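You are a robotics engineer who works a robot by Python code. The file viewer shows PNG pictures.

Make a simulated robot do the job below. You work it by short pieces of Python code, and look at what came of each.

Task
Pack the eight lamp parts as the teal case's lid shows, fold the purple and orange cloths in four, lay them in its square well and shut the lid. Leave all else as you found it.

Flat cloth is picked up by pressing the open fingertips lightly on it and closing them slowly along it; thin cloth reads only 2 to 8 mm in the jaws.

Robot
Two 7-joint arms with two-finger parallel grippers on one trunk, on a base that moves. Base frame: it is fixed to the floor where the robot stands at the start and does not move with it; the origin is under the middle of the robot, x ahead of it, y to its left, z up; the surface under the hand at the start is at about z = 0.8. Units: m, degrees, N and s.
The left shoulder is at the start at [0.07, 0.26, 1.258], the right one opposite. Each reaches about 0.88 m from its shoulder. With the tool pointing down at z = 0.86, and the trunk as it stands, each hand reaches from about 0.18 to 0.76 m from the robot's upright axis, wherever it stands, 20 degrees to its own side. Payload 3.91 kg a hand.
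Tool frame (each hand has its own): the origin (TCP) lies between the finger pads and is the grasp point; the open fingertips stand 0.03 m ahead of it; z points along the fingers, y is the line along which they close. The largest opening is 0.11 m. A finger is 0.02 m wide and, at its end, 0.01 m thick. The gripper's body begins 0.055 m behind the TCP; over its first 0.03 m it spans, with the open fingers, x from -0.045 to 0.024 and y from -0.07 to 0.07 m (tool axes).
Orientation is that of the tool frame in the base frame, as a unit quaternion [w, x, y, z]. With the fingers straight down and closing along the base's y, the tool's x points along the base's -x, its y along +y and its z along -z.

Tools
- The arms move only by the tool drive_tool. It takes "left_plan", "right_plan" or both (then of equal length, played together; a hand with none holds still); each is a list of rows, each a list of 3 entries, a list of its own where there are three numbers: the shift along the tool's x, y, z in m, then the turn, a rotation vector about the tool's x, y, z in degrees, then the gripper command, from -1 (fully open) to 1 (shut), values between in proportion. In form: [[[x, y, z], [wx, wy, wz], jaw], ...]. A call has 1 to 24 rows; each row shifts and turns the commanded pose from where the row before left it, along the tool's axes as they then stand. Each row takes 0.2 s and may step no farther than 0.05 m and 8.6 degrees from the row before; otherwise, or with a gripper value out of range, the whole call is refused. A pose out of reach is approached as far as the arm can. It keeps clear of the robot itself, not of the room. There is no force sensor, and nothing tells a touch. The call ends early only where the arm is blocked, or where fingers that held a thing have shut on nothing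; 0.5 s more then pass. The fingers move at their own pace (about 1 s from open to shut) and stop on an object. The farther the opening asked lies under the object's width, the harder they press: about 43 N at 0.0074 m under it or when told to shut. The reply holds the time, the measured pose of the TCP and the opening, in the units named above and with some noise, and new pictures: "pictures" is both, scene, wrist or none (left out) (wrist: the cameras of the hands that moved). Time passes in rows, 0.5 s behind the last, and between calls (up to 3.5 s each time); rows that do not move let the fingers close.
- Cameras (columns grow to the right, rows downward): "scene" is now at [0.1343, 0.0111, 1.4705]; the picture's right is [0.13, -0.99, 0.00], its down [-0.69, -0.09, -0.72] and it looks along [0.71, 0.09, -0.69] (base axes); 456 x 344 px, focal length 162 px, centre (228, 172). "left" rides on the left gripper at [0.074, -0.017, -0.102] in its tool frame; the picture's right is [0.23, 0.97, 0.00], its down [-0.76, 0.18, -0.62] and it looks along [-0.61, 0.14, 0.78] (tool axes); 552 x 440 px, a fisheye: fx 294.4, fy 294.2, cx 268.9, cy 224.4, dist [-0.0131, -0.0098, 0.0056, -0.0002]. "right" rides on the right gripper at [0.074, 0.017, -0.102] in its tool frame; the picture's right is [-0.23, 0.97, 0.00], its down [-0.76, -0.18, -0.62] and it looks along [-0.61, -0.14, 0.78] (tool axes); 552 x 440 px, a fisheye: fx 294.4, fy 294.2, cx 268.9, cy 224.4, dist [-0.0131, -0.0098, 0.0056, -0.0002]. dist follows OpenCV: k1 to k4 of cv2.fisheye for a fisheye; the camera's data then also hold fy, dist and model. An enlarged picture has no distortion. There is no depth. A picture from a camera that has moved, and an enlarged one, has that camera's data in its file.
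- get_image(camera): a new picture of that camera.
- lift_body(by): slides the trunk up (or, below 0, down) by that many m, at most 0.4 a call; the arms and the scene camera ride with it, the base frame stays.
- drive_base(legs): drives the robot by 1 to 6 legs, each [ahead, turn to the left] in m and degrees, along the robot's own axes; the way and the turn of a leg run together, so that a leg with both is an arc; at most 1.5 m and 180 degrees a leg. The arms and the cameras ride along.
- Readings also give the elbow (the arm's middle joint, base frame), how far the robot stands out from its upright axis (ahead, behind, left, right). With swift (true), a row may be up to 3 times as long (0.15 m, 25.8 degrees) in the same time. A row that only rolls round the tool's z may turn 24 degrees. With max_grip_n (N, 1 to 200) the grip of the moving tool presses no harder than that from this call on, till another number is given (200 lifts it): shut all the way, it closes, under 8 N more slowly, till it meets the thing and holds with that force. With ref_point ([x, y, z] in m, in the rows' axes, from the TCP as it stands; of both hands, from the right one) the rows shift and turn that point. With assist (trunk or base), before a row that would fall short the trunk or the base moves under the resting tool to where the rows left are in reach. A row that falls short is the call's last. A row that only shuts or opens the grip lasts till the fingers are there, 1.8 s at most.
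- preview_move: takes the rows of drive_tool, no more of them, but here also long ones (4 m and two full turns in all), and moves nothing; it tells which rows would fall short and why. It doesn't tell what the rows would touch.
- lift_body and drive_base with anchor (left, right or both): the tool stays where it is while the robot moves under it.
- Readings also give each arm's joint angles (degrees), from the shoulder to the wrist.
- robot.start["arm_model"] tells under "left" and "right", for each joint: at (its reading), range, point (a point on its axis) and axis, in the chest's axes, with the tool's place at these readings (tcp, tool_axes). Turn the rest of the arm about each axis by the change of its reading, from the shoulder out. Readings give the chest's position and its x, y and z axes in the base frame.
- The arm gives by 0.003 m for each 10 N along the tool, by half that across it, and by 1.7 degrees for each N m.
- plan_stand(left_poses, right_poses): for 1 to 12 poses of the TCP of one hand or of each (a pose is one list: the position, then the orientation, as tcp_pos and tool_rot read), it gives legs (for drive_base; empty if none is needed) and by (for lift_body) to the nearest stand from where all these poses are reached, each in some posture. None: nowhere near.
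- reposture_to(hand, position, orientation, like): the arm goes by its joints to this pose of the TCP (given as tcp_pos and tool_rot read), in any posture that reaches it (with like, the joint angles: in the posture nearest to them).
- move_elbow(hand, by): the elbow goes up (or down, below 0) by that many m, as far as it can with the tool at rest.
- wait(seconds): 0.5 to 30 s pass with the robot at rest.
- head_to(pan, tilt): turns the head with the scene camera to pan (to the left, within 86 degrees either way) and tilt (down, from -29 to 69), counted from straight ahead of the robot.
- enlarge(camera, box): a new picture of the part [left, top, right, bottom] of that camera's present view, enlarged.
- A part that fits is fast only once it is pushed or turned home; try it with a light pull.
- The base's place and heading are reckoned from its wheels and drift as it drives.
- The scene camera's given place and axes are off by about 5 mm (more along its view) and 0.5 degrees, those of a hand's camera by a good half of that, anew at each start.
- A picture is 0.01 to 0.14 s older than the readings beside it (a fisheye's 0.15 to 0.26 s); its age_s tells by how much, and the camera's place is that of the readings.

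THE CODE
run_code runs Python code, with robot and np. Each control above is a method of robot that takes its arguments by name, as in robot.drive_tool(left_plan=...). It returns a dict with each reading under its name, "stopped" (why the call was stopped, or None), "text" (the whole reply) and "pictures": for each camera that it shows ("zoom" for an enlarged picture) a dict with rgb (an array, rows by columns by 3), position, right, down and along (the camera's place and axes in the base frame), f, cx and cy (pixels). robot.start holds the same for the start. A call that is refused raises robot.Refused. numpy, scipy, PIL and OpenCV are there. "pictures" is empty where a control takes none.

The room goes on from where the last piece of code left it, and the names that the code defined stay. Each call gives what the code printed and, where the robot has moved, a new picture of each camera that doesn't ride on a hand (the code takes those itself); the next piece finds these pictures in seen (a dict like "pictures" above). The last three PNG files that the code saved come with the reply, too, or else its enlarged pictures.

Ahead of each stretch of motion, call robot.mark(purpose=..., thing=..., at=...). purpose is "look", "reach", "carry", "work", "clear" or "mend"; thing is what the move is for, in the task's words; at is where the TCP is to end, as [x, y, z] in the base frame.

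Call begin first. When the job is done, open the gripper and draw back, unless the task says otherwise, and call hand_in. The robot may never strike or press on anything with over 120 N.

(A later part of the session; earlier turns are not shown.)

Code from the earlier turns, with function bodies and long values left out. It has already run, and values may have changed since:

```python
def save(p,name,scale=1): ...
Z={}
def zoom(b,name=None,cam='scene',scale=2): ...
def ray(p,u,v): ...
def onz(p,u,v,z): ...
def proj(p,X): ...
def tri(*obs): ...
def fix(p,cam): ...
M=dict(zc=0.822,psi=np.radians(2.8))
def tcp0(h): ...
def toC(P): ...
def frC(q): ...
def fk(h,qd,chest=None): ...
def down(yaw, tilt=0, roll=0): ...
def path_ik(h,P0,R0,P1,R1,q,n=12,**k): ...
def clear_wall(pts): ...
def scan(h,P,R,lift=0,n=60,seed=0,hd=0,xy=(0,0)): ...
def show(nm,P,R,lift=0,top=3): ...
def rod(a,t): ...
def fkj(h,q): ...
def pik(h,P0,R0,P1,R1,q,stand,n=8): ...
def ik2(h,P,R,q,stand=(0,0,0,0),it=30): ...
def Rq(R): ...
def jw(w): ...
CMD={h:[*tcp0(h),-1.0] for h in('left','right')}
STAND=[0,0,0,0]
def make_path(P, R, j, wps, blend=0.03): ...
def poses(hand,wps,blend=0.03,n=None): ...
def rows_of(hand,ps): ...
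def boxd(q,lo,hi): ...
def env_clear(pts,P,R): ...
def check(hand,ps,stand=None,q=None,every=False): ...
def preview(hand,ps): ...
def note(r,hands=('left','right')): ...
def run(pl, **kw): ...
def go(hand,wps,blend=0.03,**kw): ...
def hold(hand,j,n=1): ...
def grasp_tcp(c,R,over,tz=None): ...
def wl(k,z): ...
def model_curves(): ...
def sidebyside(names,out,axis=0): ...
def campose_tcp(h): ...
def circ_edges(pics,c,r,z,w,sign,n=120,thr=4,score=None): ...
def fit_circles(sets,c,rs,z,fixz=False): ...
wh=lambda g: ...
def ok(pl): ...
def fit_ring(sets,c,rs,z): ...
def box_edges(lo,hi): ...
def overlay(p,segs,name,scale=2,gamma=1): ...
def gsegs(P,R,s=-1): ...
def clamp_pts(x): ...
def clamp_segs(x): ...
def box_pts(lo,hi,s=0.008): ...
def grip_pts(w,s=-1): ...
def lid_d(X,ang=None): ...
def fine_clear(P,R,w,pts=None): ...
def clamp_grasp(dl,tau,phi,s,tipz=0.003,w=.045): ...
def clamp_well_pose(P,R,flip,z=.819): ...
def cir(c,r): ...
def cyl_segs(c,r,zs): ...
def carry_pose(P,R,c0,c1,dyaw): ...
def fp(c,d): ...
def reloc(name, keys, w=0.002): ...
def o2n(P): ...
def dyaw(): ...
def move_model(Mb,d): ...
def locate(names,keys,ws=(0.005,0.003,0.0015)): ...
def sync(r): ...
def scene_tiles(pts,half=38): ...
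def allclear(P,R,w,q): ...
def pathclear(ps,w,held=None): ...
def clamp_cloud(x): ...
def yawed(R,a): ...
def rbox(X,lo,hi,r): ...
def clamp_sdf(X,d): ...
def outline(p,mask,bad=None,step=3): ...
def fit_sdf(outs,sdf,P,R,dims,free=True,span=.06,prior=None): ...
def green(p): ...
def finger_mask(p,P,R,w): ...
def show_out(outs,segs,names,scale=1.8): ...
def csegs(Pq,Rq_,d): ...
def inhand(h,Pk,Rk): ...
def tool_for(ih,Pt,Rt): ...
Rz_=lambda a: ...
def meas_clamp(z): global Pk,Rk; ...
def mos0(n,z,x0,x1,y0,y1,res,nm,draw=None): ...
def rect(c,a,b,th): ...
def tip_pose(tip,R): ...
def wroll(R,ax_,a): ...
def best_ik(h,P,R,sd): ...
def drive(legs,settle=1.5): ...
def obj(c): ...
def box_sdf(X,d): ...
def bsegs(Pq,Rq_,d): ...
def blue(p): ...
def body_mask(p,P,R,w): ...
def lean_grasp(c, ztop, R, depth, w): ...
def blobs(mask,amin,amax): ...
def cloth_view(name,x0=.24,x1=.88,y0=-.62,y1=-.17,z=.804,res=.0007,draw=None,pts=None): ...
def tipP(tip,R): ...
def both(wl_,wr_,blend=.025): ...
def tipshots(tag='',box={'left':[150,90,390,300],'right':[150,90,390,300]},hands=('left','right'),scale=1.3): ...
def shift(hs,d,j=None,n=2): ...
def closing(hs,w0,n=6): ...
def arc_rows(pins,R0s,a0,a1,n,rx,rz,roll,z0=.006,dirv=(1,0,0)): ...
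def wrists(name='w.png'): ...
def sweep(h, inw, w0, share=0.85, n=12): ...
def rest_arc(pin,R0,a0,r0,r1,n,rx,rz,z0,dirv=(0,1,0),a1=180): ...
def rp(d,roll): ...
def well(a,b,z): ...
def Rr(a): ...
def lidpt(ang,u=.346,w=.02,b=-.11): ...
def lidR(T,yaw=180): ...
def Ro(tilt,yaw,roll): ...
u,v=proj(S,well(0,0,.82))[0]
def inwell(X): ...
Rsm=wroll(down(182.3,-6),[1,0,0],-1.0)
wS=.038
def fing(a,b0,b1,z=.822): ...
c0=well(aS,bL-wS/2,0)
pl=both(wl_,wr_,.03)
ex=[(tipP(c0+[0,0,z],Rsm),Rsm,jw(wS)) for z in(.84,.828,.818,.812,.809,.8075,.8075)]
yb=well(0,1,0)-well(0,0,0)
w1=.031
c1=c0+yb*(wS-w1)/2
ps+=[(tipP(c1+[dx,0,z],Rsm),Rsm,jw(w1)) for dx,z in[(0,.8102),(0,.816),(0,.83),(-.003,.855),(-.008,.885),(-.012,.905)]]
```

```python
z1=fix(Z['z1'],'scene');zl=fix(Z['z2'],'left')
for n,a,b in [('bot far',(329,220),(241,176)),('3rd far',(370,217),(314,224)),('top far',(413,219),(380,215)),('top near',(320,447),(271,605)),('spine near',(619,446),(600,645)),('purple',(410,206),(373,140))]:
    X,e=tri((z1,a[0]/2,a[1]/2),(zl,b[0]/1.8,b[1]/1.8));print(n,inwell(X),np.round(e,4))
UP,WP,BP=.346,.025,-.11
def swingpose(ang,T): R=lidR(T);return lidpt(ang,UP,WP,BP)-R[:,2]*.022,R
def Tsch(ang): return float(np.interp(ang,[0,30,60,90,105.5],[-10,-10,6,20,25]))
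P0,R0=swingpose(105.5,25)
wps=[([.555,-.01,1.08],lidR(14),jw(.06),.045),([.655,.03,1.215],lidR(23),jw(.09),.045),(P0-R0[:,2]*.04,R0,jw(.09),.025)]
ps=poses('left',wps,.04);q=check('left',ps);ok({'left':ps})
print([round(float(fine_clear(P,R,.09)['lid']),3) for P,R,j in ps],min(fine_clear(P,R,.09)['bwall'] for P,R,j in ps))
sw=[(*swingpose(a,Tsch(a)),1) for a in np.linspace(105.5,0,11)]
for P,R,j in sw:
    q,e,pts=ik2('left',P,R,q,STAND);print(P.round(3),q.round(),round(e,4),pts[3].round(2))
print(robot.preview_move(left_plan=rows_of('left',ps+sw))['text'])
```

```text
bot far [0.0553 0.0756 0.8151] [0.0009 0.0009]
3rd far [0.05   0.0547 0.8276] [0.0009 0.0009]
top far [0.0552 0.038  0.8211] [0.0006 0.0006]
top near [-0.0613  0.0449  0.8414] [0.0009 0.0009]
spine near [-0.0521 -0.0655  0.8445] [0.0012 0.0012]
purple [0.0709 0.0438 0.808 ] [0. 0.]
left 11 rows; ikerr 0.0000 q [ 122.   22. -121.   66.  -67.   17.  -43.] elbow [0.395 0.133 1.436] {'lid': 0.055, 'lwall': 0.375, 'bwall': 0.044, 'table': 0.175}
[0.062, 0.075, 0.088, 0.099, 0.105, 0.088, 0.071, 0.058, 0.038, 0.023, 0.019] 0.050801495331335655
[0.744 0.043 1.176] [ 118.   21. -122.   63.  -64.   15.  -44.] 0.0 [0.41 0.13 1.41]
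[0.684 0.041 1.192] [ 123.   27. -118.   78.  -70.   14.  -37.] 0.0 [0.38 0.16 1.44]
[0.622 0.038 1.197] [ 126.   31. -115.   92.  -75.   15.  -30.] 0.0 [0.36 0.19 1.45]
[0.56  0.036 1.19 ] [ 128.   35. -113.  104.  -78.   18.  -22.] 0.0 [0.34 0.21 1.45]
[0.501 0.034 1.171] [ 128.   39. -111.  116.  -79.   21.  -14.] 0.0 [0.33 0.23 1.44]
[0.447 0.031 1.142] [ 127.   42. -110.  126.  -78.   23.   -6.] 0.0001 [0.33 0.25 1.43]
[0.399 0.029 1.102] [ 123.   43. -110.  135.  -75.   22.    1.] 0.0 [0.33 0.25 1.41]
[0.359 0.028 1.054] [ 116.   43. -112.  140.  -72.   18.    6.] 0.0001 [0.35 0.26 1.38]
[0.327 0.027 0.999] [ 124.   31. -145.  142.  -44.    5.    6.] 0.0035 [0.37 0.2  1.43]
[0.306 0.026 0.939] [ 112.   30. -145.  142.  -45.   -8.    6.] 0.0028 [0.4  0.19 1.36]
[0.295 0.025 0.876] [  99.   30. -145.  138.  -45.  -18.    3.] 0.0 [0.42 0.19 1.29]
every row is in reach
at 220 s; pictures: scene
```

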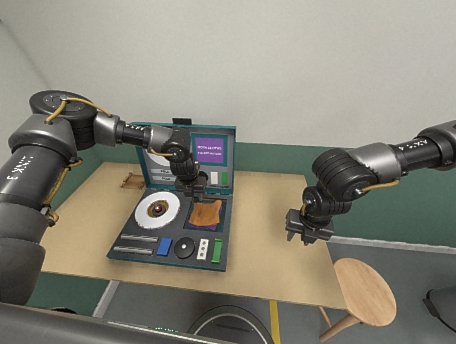

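```python
robot.mark(purpose='reach',thing="teal case's lid",at=[float(t) for t in P0])
r=run({'left':ps+ps[-1:]})
zl=zoom([150,120,430,330],'z2',cam='left',scale=2)
zt=zoom([160,100,206,135],'z7',scale=2)
def tabbox(ang,u0=.329,u1=.354,w0=.02,w1=.03,b0=-.1425,b1=-.0775):
    c=lambda u_,w_,b_:lidpt(ang,u_,w_,b_)
    return [[c(u_,w0,b0),c(u_,w0,b1),c(u_,w1,b1),c(u_,w1,b0),c(u_,w0,b0)] for u_ in(u0,u1)]+[[c(.329,w_,-.335),c(.329,w_,-.2),c(.329,w_,0),c(.329,w_,.114)] for w_ in(0,.036)]
overlay(fix(zl,'left'),tabbox(105.5),'o2',2,.7);overlay(fix(zt,'scene'),tabbox(105.5),'o1',2,.7)
```

```text
left tcp [0.7263 0.0436 1.2123] off mm [-1.   1.   0.4] deg [ 0.14 -0.07 -0.27] w 0.0904 q [121.6, 22.4, -119.8, 66.2, -67.7, 15.7, -43.2] elbow [0.396, 0.136, 1.436]
t 222.7 stopped: None out [0.76, 0.28, 0.46, 0.46] stand [ 0.0137 -0.2457  0.424   0.0024]
at 223 s; pictures: scene, z7.png, o2.png, o1.png
```

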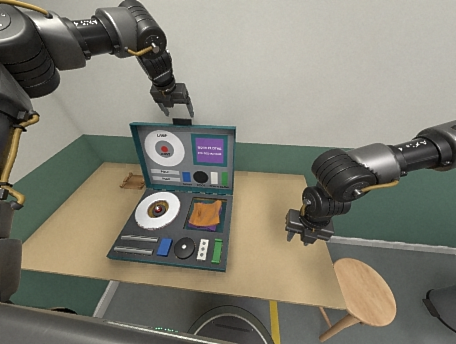

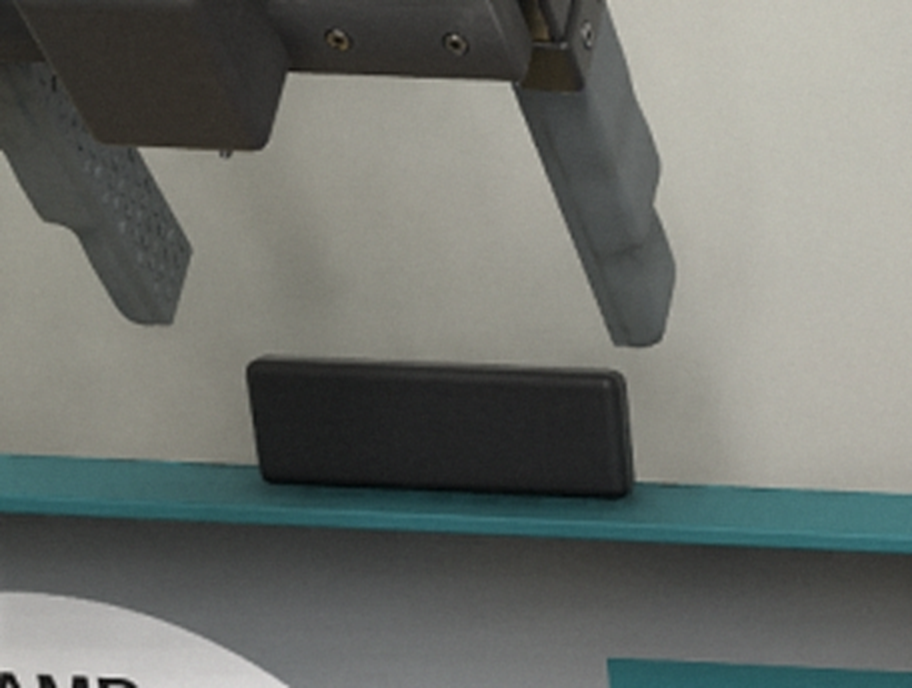

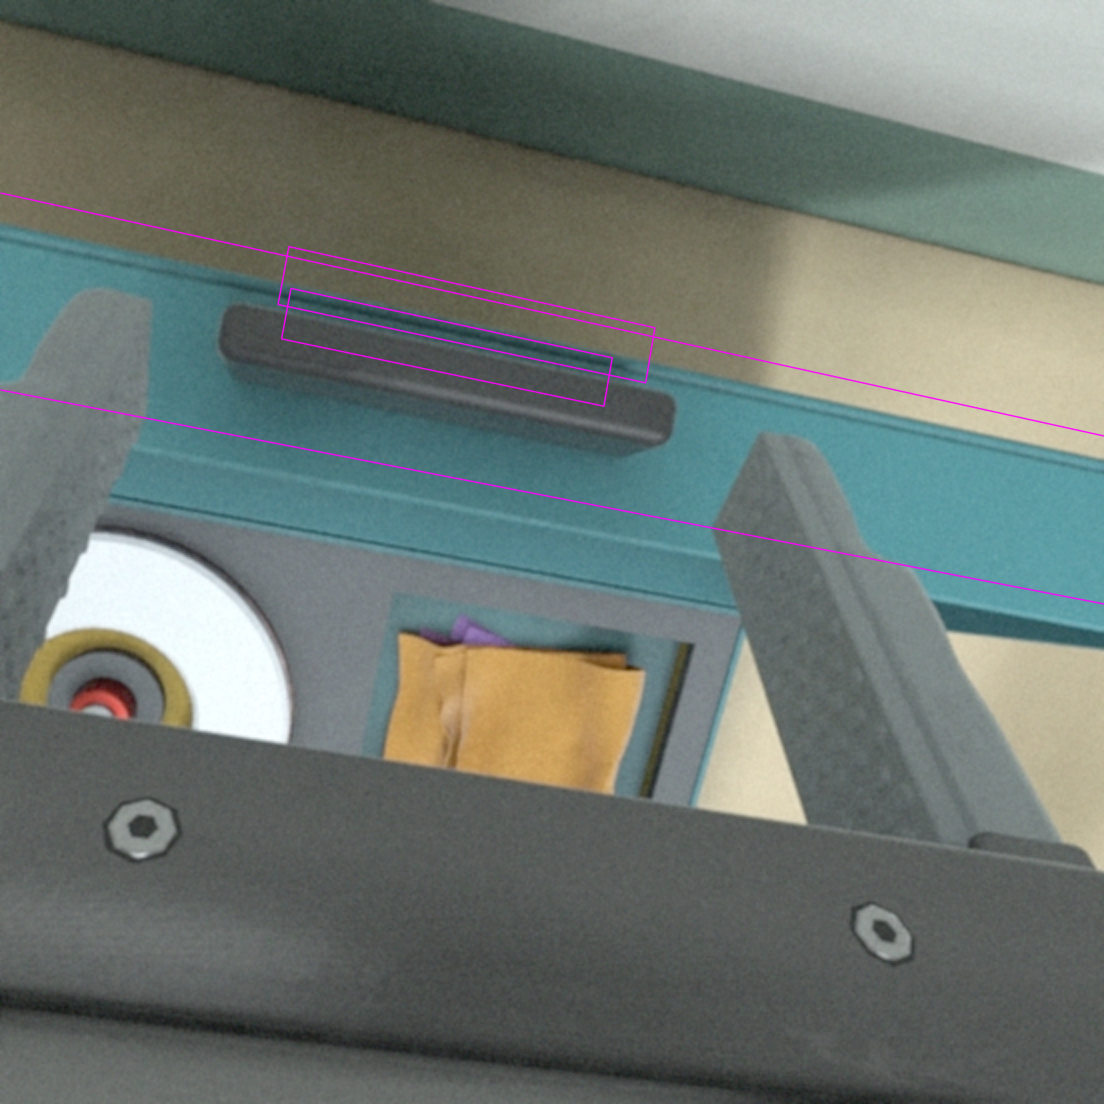

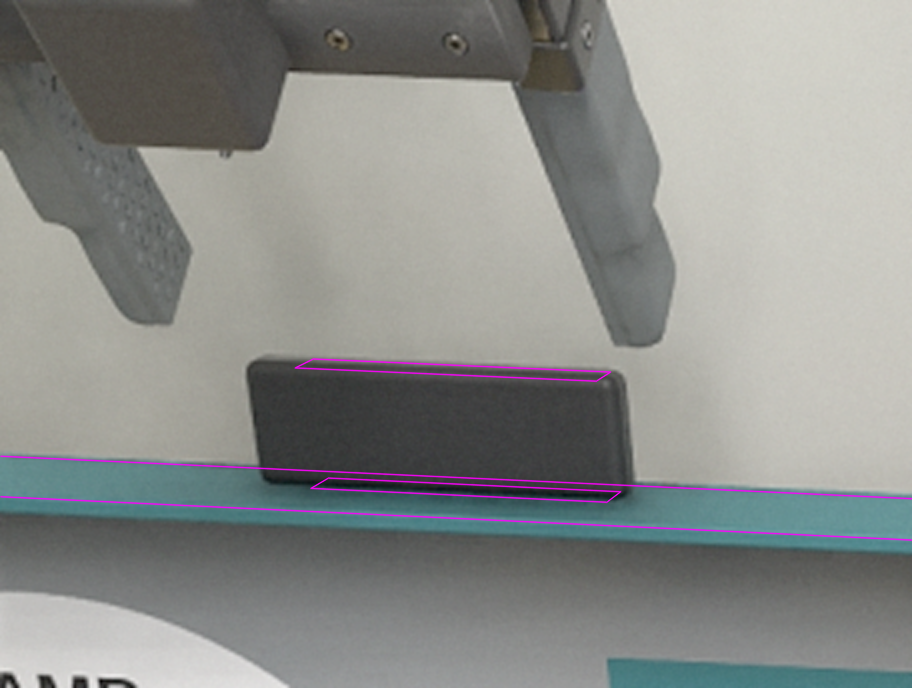

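```python
zS=fix(zt,'scene');zL=fix(zl,'left')
def lidco(X,ang,ha=.117,hz=.829):
    c=toC(X);a=np.radians(ang);d=c-[ha,0,hz];return np.array([-d[0]*np.cos(a)+d[2]*np.sin(a),d[0]*np.sin(a)+d[2]*np.cos(a),c[1]])
TP={}
for n,a,b in [('tfl',(245,363),(216,358)),('tfr',(613,378),(670,450)),('tbr',(628,370),(679,396)),('bfr',(622,497),(622,457))]:
    X,e=tri((zS,a[0]/2,a[1]/2),(zL,b[0]/2,b[1]/2));TP[n]=X;print(n,X.round(4),toC(X).round(4),lidco(X,105.5).round(4),np.round(e,4))
# lid's top face edges as lines: intersect the two planes
def linefrom(o1,o2):
    ns=[];ds=[]
    for p,a,b in(o1,o2):
        o,d1=ray(p,a[0]/2,a[1]/2);_,d2=ray(p,b[0]/2,b[1]/2);n=np.cross(d1,d2);n/=np.linalg.norm(n);ns.append(n);ds.append(n@o)
    yb_=np.array([-np.sin(M['psi']),np.cos(M['psi']),0]);X=np.linalg.solve(np.array(ns+[yb_]),ds+[yb_@frC([0,-.11,0])]);return X
Xb=linefrom((zS,(0,455),(912,493)),(zL,(0,226),(1104,462)));Xf=linefrom((zS,(0,501),(912,540)),(zL,(130,450),(1104,622)))
for X in(Xb,Xf): print(toC(X).round(4),lidco(X,105.5).round(4))
# hinge: base's back rim and lid's bottom rim
S=robot.get_image(camera='scene')['pictures']['scene'];u2,v2=proj(S,frC([.117,-.335,.829]))[0]
zh=zoom([int(u2-16),int(v2-14),int(u2+16),int(v2+10)],'z8',scale=2)
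```

```text
tfl [0.7393 0.0827 1.1704] [ 0.2209 -0.0704  1.1704] [ 0.3568  0.0089 -0.0704] [0.001 0.001]
tfr [0.7425 0.0043 1.1703] [ 0.221  -0.1489  1.1703] [ 0.3566  0.009  -0.1489] [0.0009 0.0009]
tbr [0.7518 0.0045 1.1674] [ 0.2303 -0.149   1.1674] [ 0.3564  0.0188 -0.149 ] [0.0009 0.0009]
bfr [0.7373 0.005  1.1462] [ 0.2159 -0.148   1.1462] [ 0.3321  0.0105 -0.148 ] [0.001 0.001]
[ 0.2339 -0.11    1.1404] [ 0.3313  0.0295 -0.11  ]
[ 0.1996 -0.11    1.1485] [ 0.33   -0.0058 -0.11  ]
at 223 s; pictures: z8.png
```

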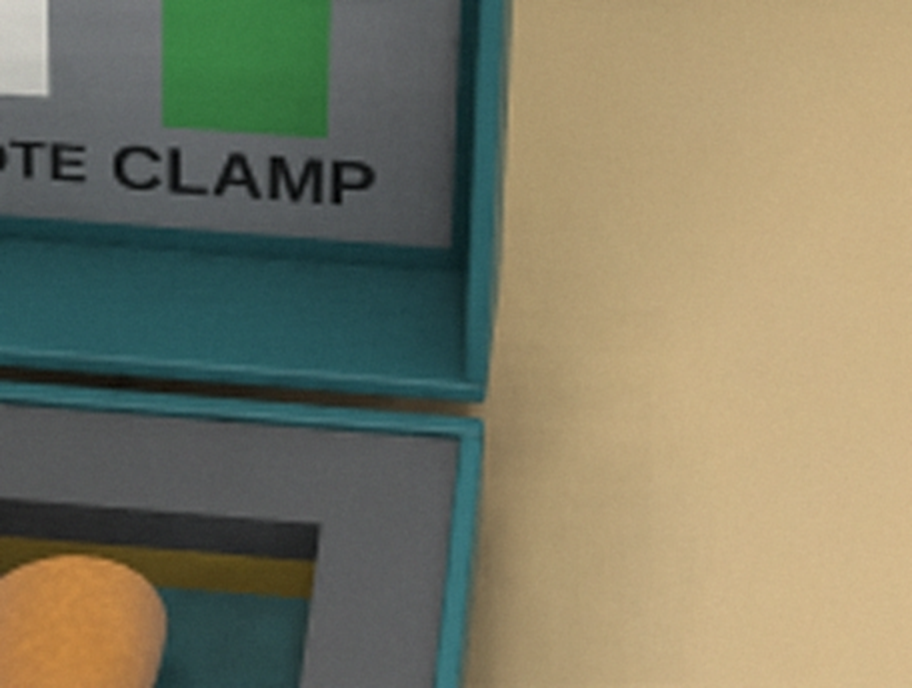

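```python
zh_=fix(zh,'scene')
print('back right',toC(onz(zh_,484/2,420/2,.829)).round(4),'well corner',toC(onz(zh_,320/2,523/2,.829)).round(4),toC(well(.085,-.085,.829)).round(4))
u2,v2=proj(S,frC([-.21,-.335,.829]))[0]
zf=fix(zoom([int(u2-22),int(v2-14),int(u2+10),int(v2+10)],'z8',scale=2),'scene')
overlay(zf,[[frC([a_,-.26,.829]),frC([a_,-.345,.829])] for a_ in(-.21,-.215)],'o1',2)
```

```text
back right [ 0.1152 -0.3343  0.829 ] well corner [ 0.0905 -0.3082  0.829 ] [ 0.0902 -0.3082  0.829 ]
at 223 s; pictures: z8.png, o1.png
```

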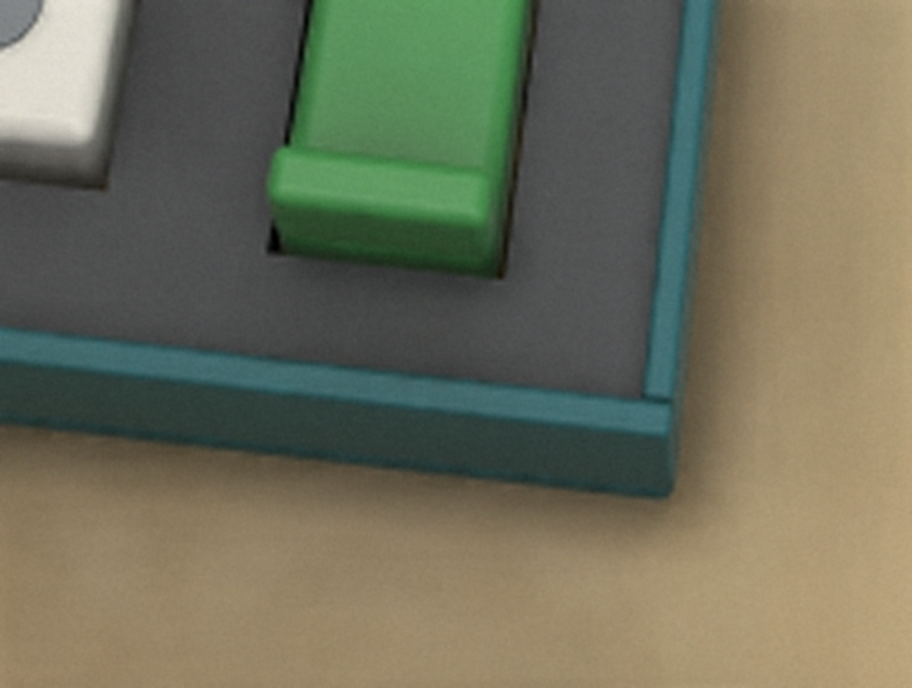

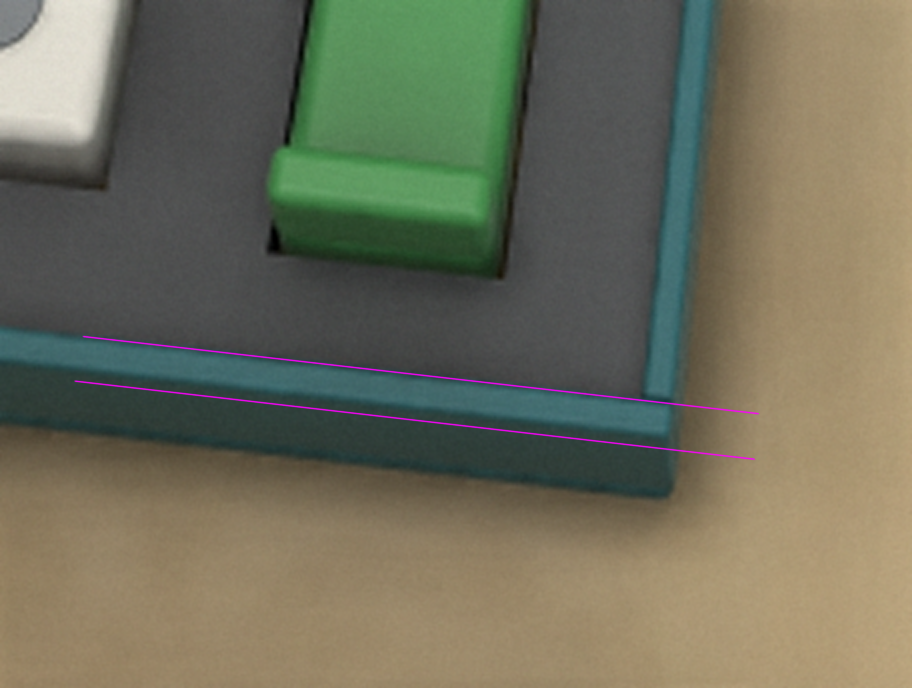

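```python
LIDANG=104.5;UP,WP,BP=.348,.020,-.1097
def Tsch(ang): return float(np.interp(ang,[0,10,25,40,60,90,104.5],[-10,-13,-14,-8,6,20,25]))
P0,R0=swingpose(104.5,25)
Pc=CMD['left'][0]
ps=[(Pc+(P0-Pc)*t,R0,jw(.098)) for t in(.15,.45,.75,.94,1)]+[(P0,R0,1)]*2
ok({'left':ps})
robot.mark(purpose='reach',thing="teal case's lid",at=[float(t) for t in P0])
r=run({'left':ps},max_grip_n=20)
def tabbox(ang,u0=.331,u1=.3567,w0=.015,w1=.025,b0=-.149,b1=-.0704):
    c=lambda u_,w_,b_:lidpt(ang,u_,w_,b_)
    return [[c(u_,w0,b0),c(u_,w0,b1),c(u_,w1,b1),c(u_,w1,b0),c(u_,w0,b0)] for u_ in(u0,u1)]+[[c(.331,w_,b_) for b_ in(-.335,-.2,-.15,-.1,-.05,0,.114)] for w_ in(0,.0353)]
def lidlook(ang,half=20):
    zl=zoom([140,90,420,330],cam='left');overlay(fix(zl,'left'),tabbox(ang),'o2',1.8,.7)
    S=robot.get_image(camera='scene')['pictures']['scene'];u_,v_=proj(S,lidpt(ang,UP,WP,BP))[0]
    zt=zoom([int(u_-half),int(v_-half*.75),int(u_+half),int(v_+half*.75)]);overlay(fix(zt,'scene'),tabbox(ang),'o1',2,.7);return zl,zt
zl,zt=lidlook(104.5)
```

```text
left tcp [0.7337 0.0431 1.182 ] off mm [-0.4 -0.1  1.2] deg [-0.02 -0.07 -0.07] w 0.0799 q [118.5, 22.7, -119.6, 66.4, -65.5, 13.4, -42.7] elbow [0.404, 0.138, 1.418]
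t 225.7 stopped: None out [0.76, 0.28, 0.46, 0.46] stand [ 0.0139 -0.2461  0.424   0.0024]
at 226 s; pictures: scene, o2.png, o1.png
```

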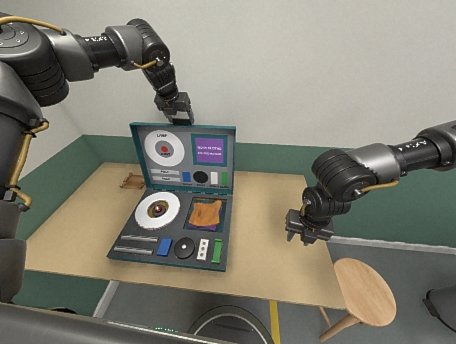

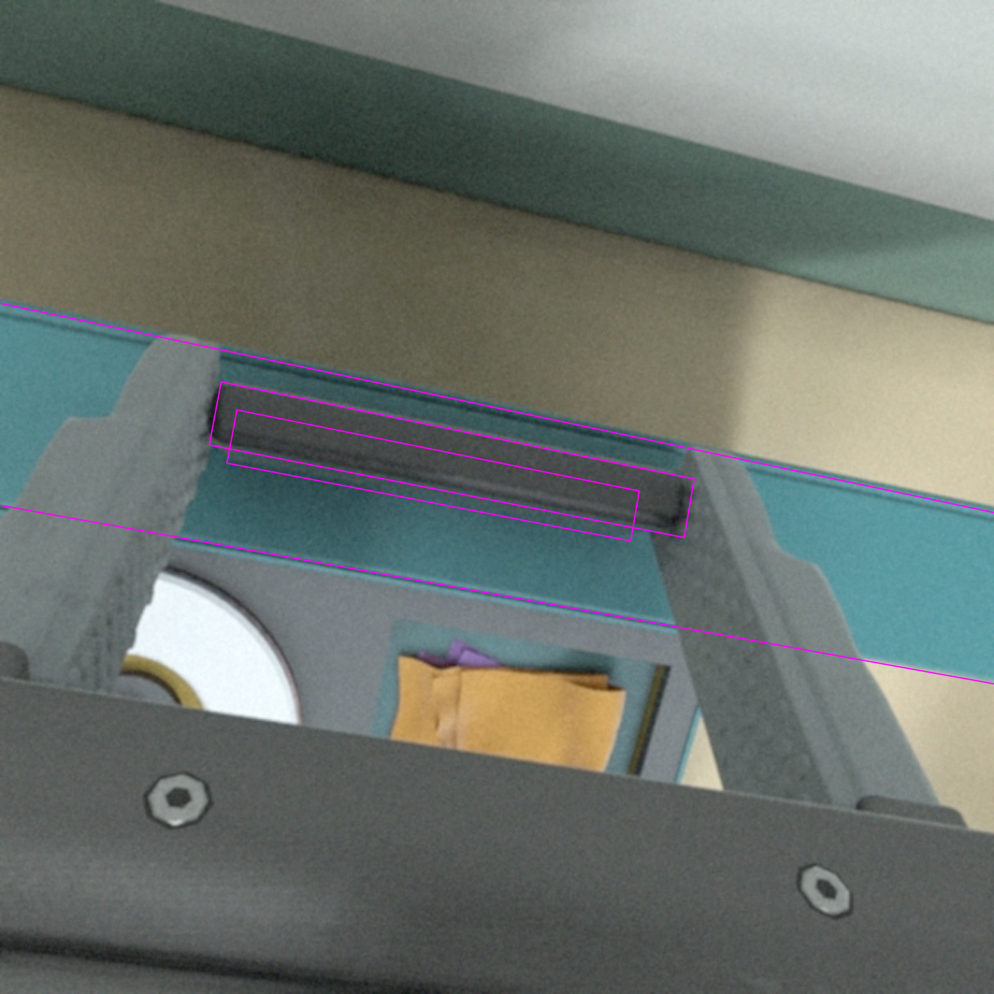

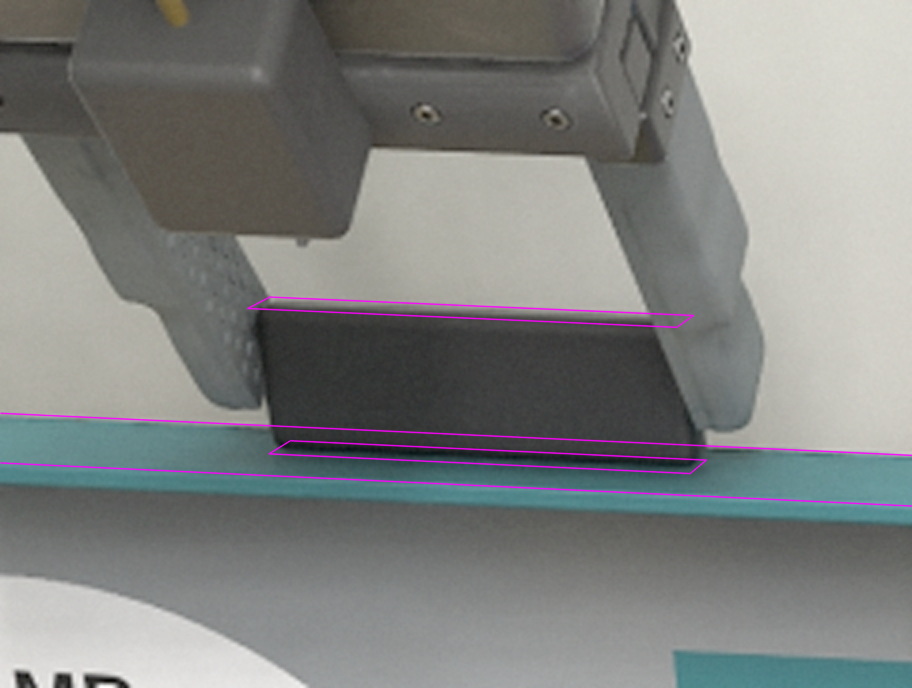

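```python
angs=[103,100,96,91.5,86.5,81.5,76.5,72,68,65]
ps=[(*swingpose(a,Tsch(a)),1) for a in angs];ok({'left':ps})
robot.mark(purpose='work',thing="teal case's lid",at=[float(t) for t in swingpose(0,-10)[0]])
r=run({'left':ps+ps[-1:]})
zl,zt=lidlook(65,30)
```

```text
left tcp [0.5023 0.0331 1.1765] off mm [-2.7 -0.9  1.9] deg [ 0.05 -0.27  0.24] w 0.0799 q [134.0, 37.3, -119.3, 116.7, -72.1, 21.6, -12.3] elbow [0.319, 0.224, 1.47]
t 228.2 stopped: None out [0.57, 0.28, 0.54, 0.46] stand [ 0.0133 -0.2467  0.4183  0.0028]
at 228 s; pictures: scene, o2.png, o1.png
```

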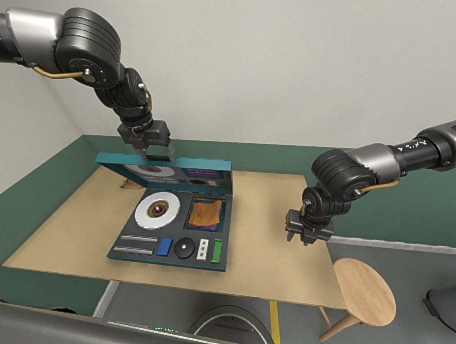

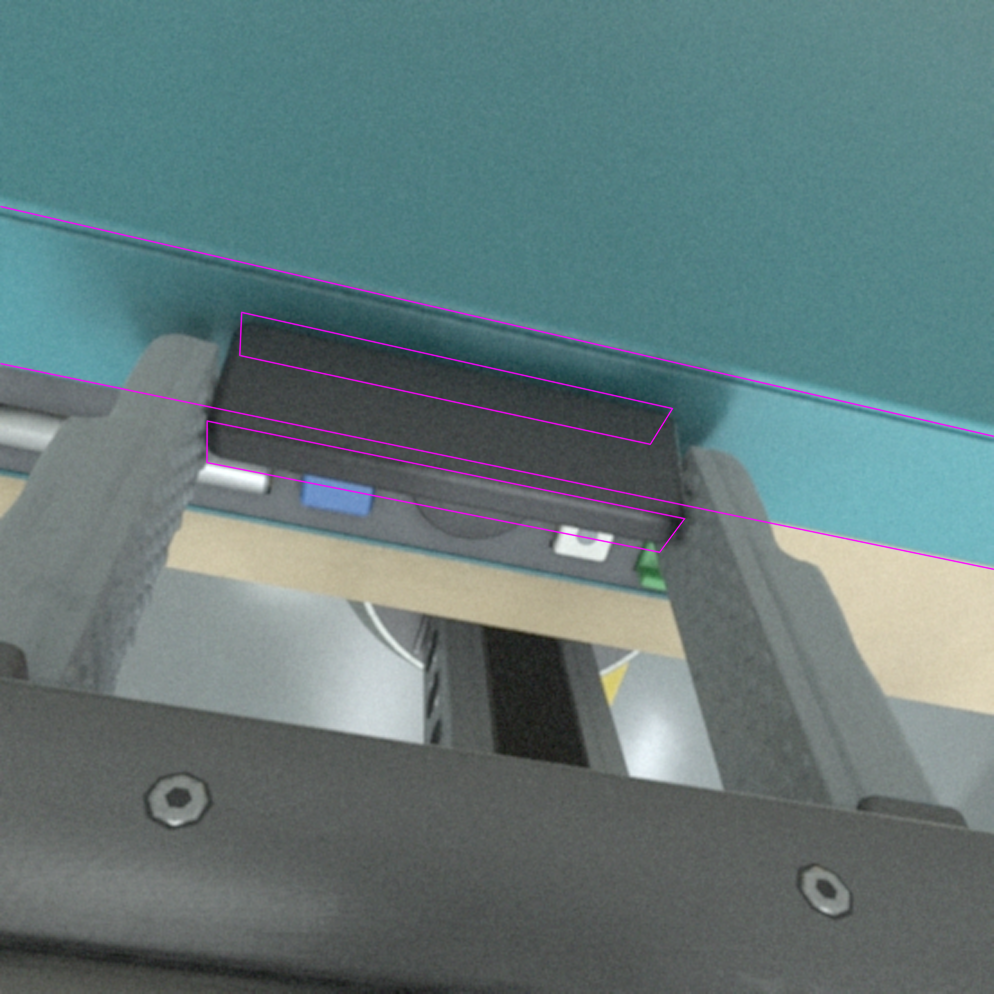

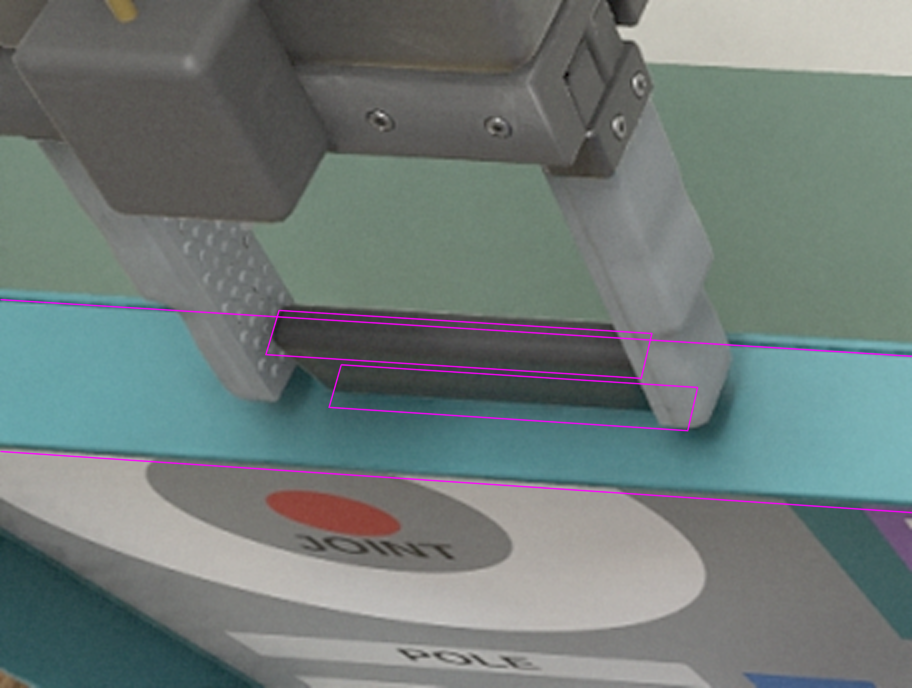

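```python
def swp(a,du=0):
    R=lidR(Tsch(a));return lidpt(a,float(np.interp(a,[0,50,65],[.3525,.351,.3495]))+du,WP,BP)-R[:,2]*.022,R
angs=[63,59.5,55,50,45,40,35,30,25,20,15.5,11.5,8.5,6.5]
ps=[(*swp(a),1) for a in angs];ok({'left':ps})
robot.mark(purpose='work',thing="teal case's lid",at=[float(t) for t in swp(0)[0]])
r=run({'left':ps+ps[-1:]})
zl,zt=lidlook(6.5,30)
S=robot.get_image(camera='scene')['pictures']['scene'];save(S,'s.png',2.4)
```

```text
left tcp [0.2935 0.0253 0.9101] off mm [-0.6 -0.3 -0.2] deg [-0.08 -0.59  0.14] w 0.0799 q [95.8, 38.5, -127.2, 141.6, -62.3, -11.2, 7.8] elbow [0.392, 0.233, 1.274]
t 231.4 stopped: None out [0.48, 0.28, 0.56, 0.46] stand [ 0.0144 -0.2466  0.4183  0.0028]
at 231 s; pictures: scene, o2.png, o1.png, s.png
```

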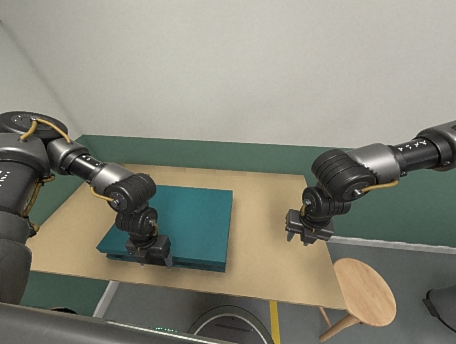

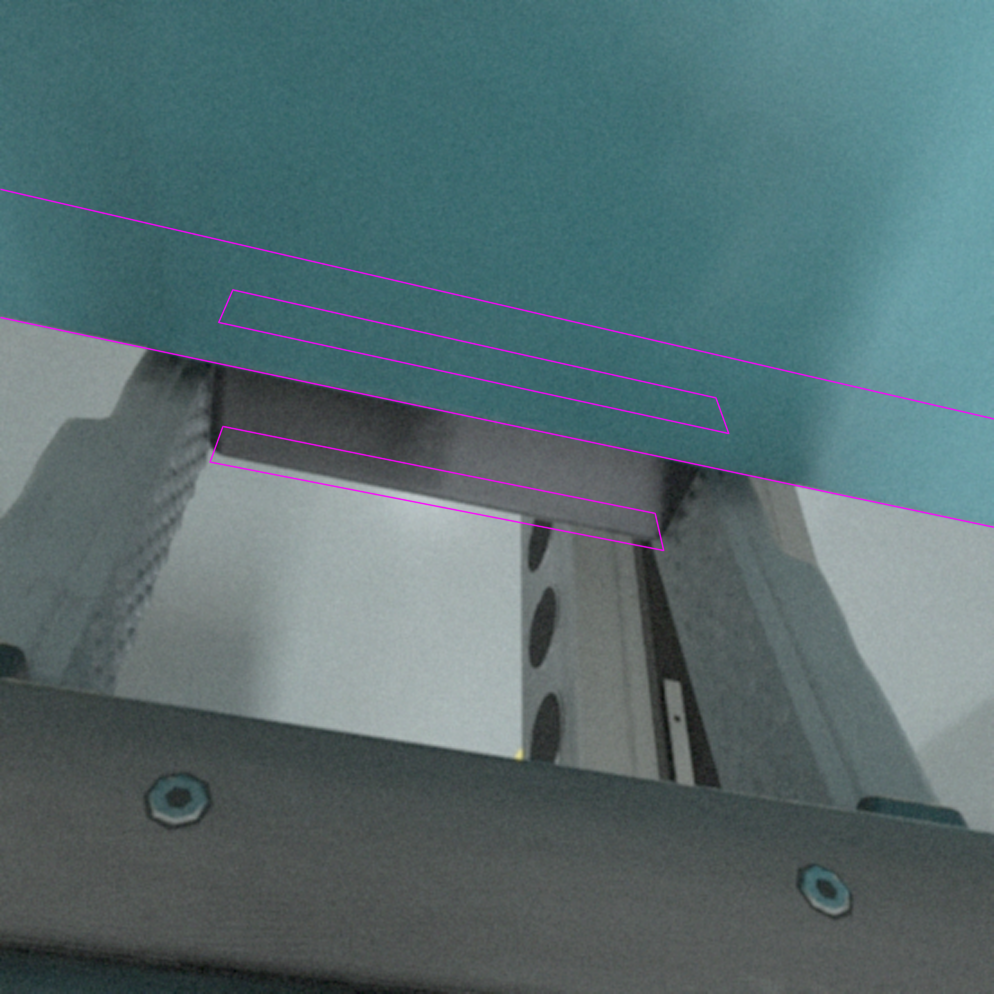

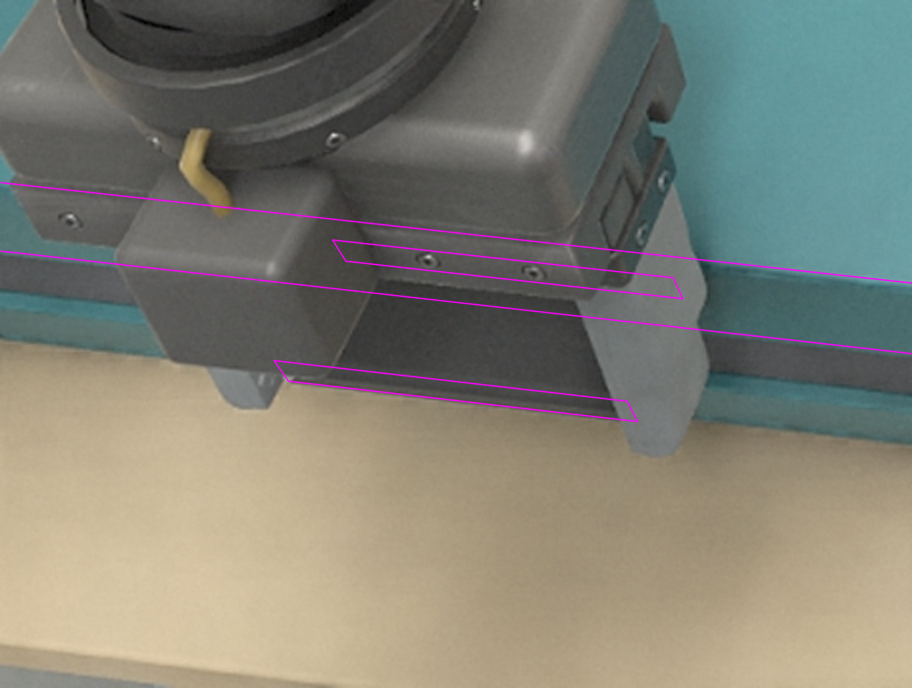

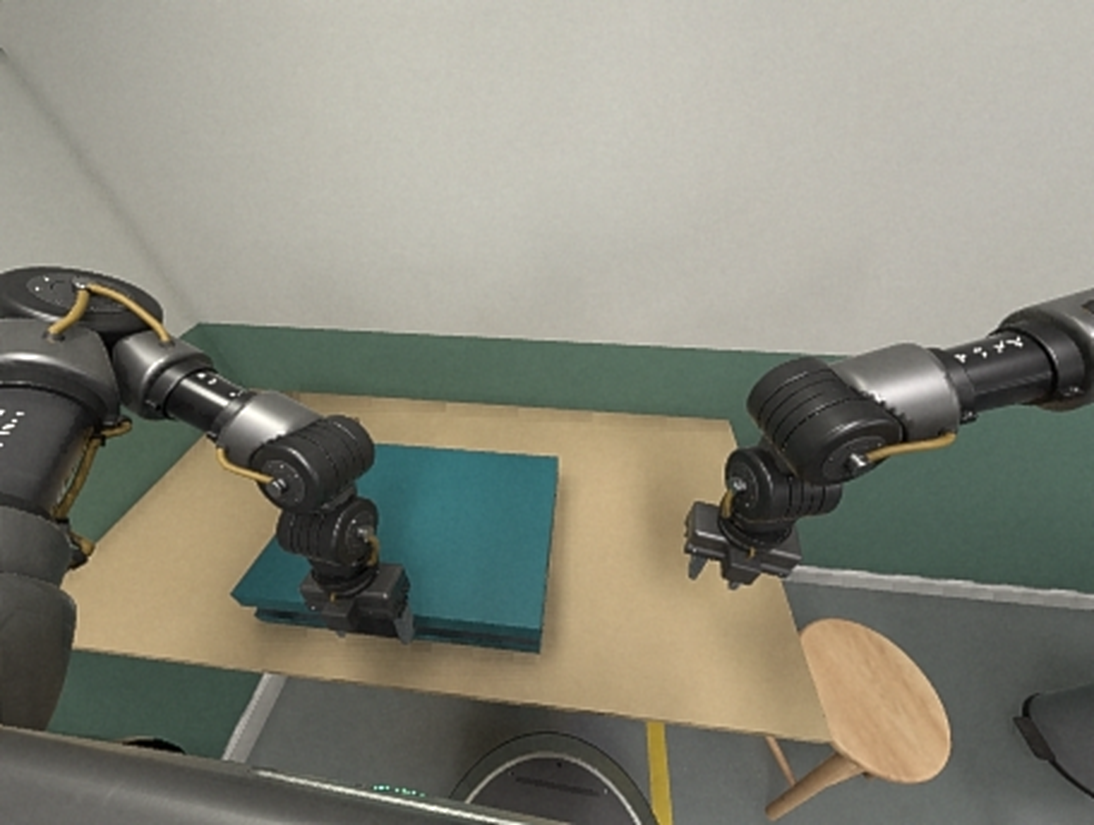

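```python
angs=[5,3.3,1.9,.9,.3,-.1,-.45]
ps=[(*swp(a),1) for a in angs];ok({'left':ps})
robot.mark(purpose='work',thing="teal case's lid",at=[float(t) for t in ps[-1][0]])
r=run({'left':ps+ps[-1:]})
zl,zt=lidlook(0,30)
S=robot.get_image(camera='scene')['pictures']['scene'];u2,v2=proj(S,frC([-.2137,-.31,.829]))[0]
zf=fix(zoom([int(u2-18),int(v2-14),int(u2+14),int(v2+10)],'z8',scale=2),'scene')
```

```text
left tcp [0.2886 0.0251 0.8742] off mm [ 0.1 -0.2  6.3] deg [-0.13 -0.36  0.14] w 0.0799 q [87.5, 39.3, -124.8, 139.0, -64.5, -18.5, 5.6] elbow [0.388, 0.237, 1.229]
t 233.1 stopped: None out [0.48, 0.28, 0.56, 0.46] stand [ 0.0134 -0.2473  0.4183  0.0017]
at 233 s; pictures: scene, o2.png, o1.png, z8.png
```

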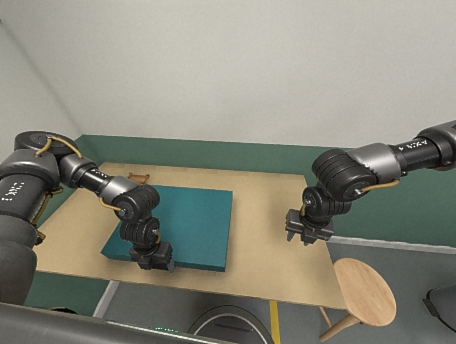

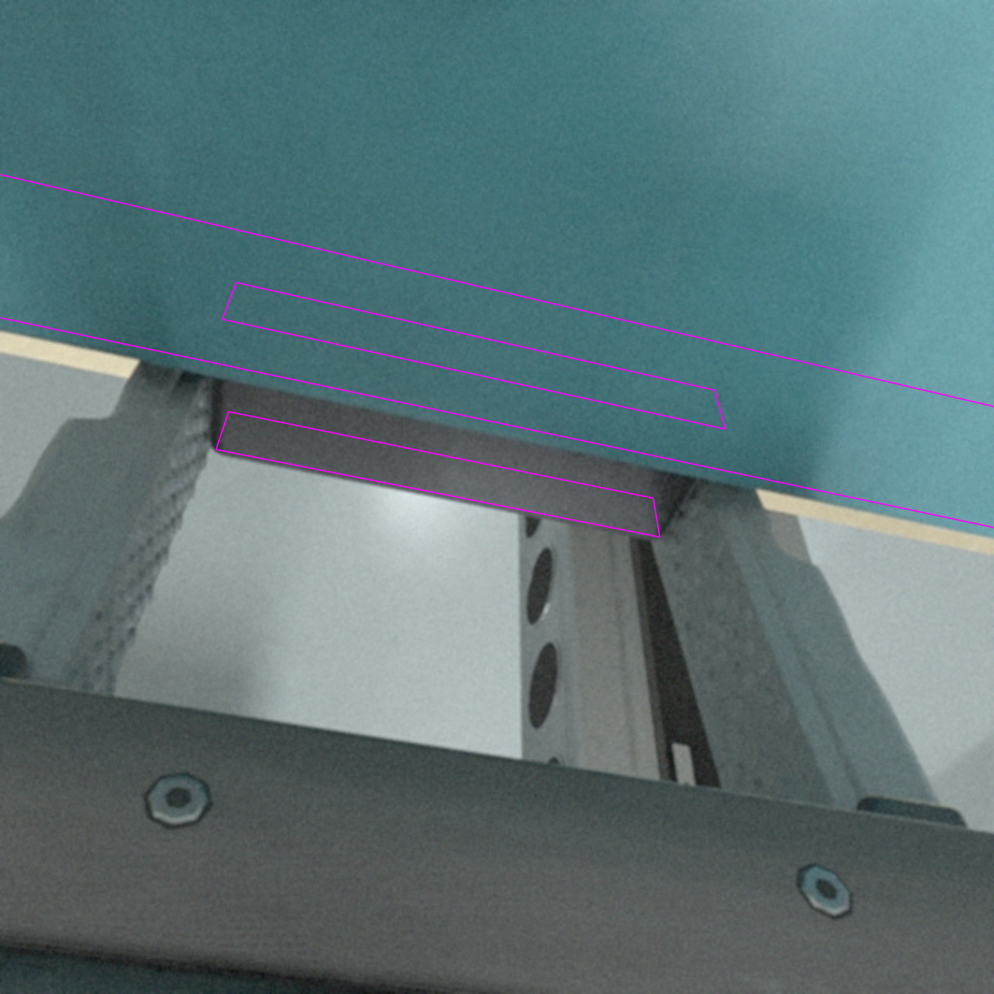

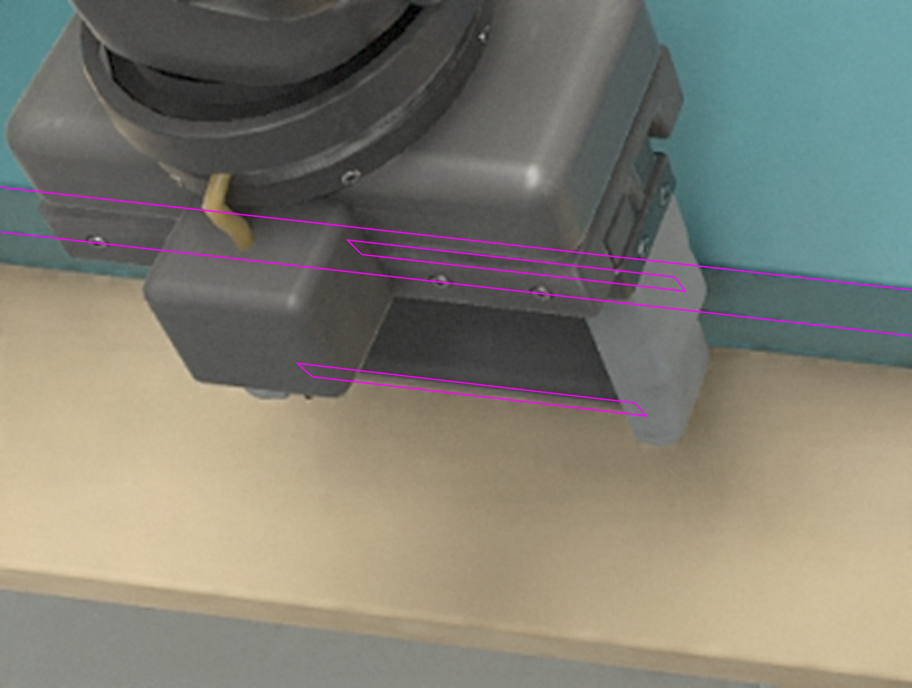

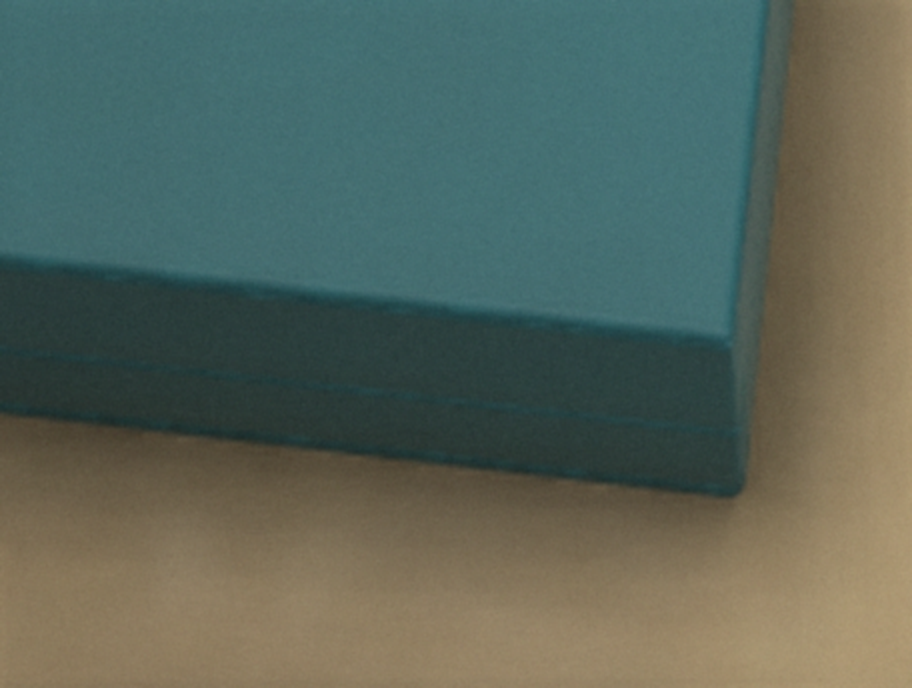

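```python
Rw=robot.get_image(camera='right')['pictures']['right'];save(Rw,'r.png',1.6)
print(proj(Rw,[frC([a_,-.3345,.829]) for a_ in(-.2137,-.1,0,.115)]))
u3,v3=proj(Rw,frC([-.195,-.3345,.83]))[0]
za=fix(zoom([int(max(0,u3-45)),int(v3-45),int(max(0,u3-45)+90),int(v3+45)],'z8',cam='right',scale=2),'right')
overlay(za,[[frC([a_,-.3345,z_]) for a_ in(-.2137,-.2)] for z_ in(.802,.829,.8643)],'o1',2,.6)
```

```text
[[129.9343 244.7649]
 [ 74.7228 174.9721]
 [ 30.0848 106.6729]
 [ -8.281   32.8676]]
at 233 s; pictures: r.png, z8.png, o1.png
```

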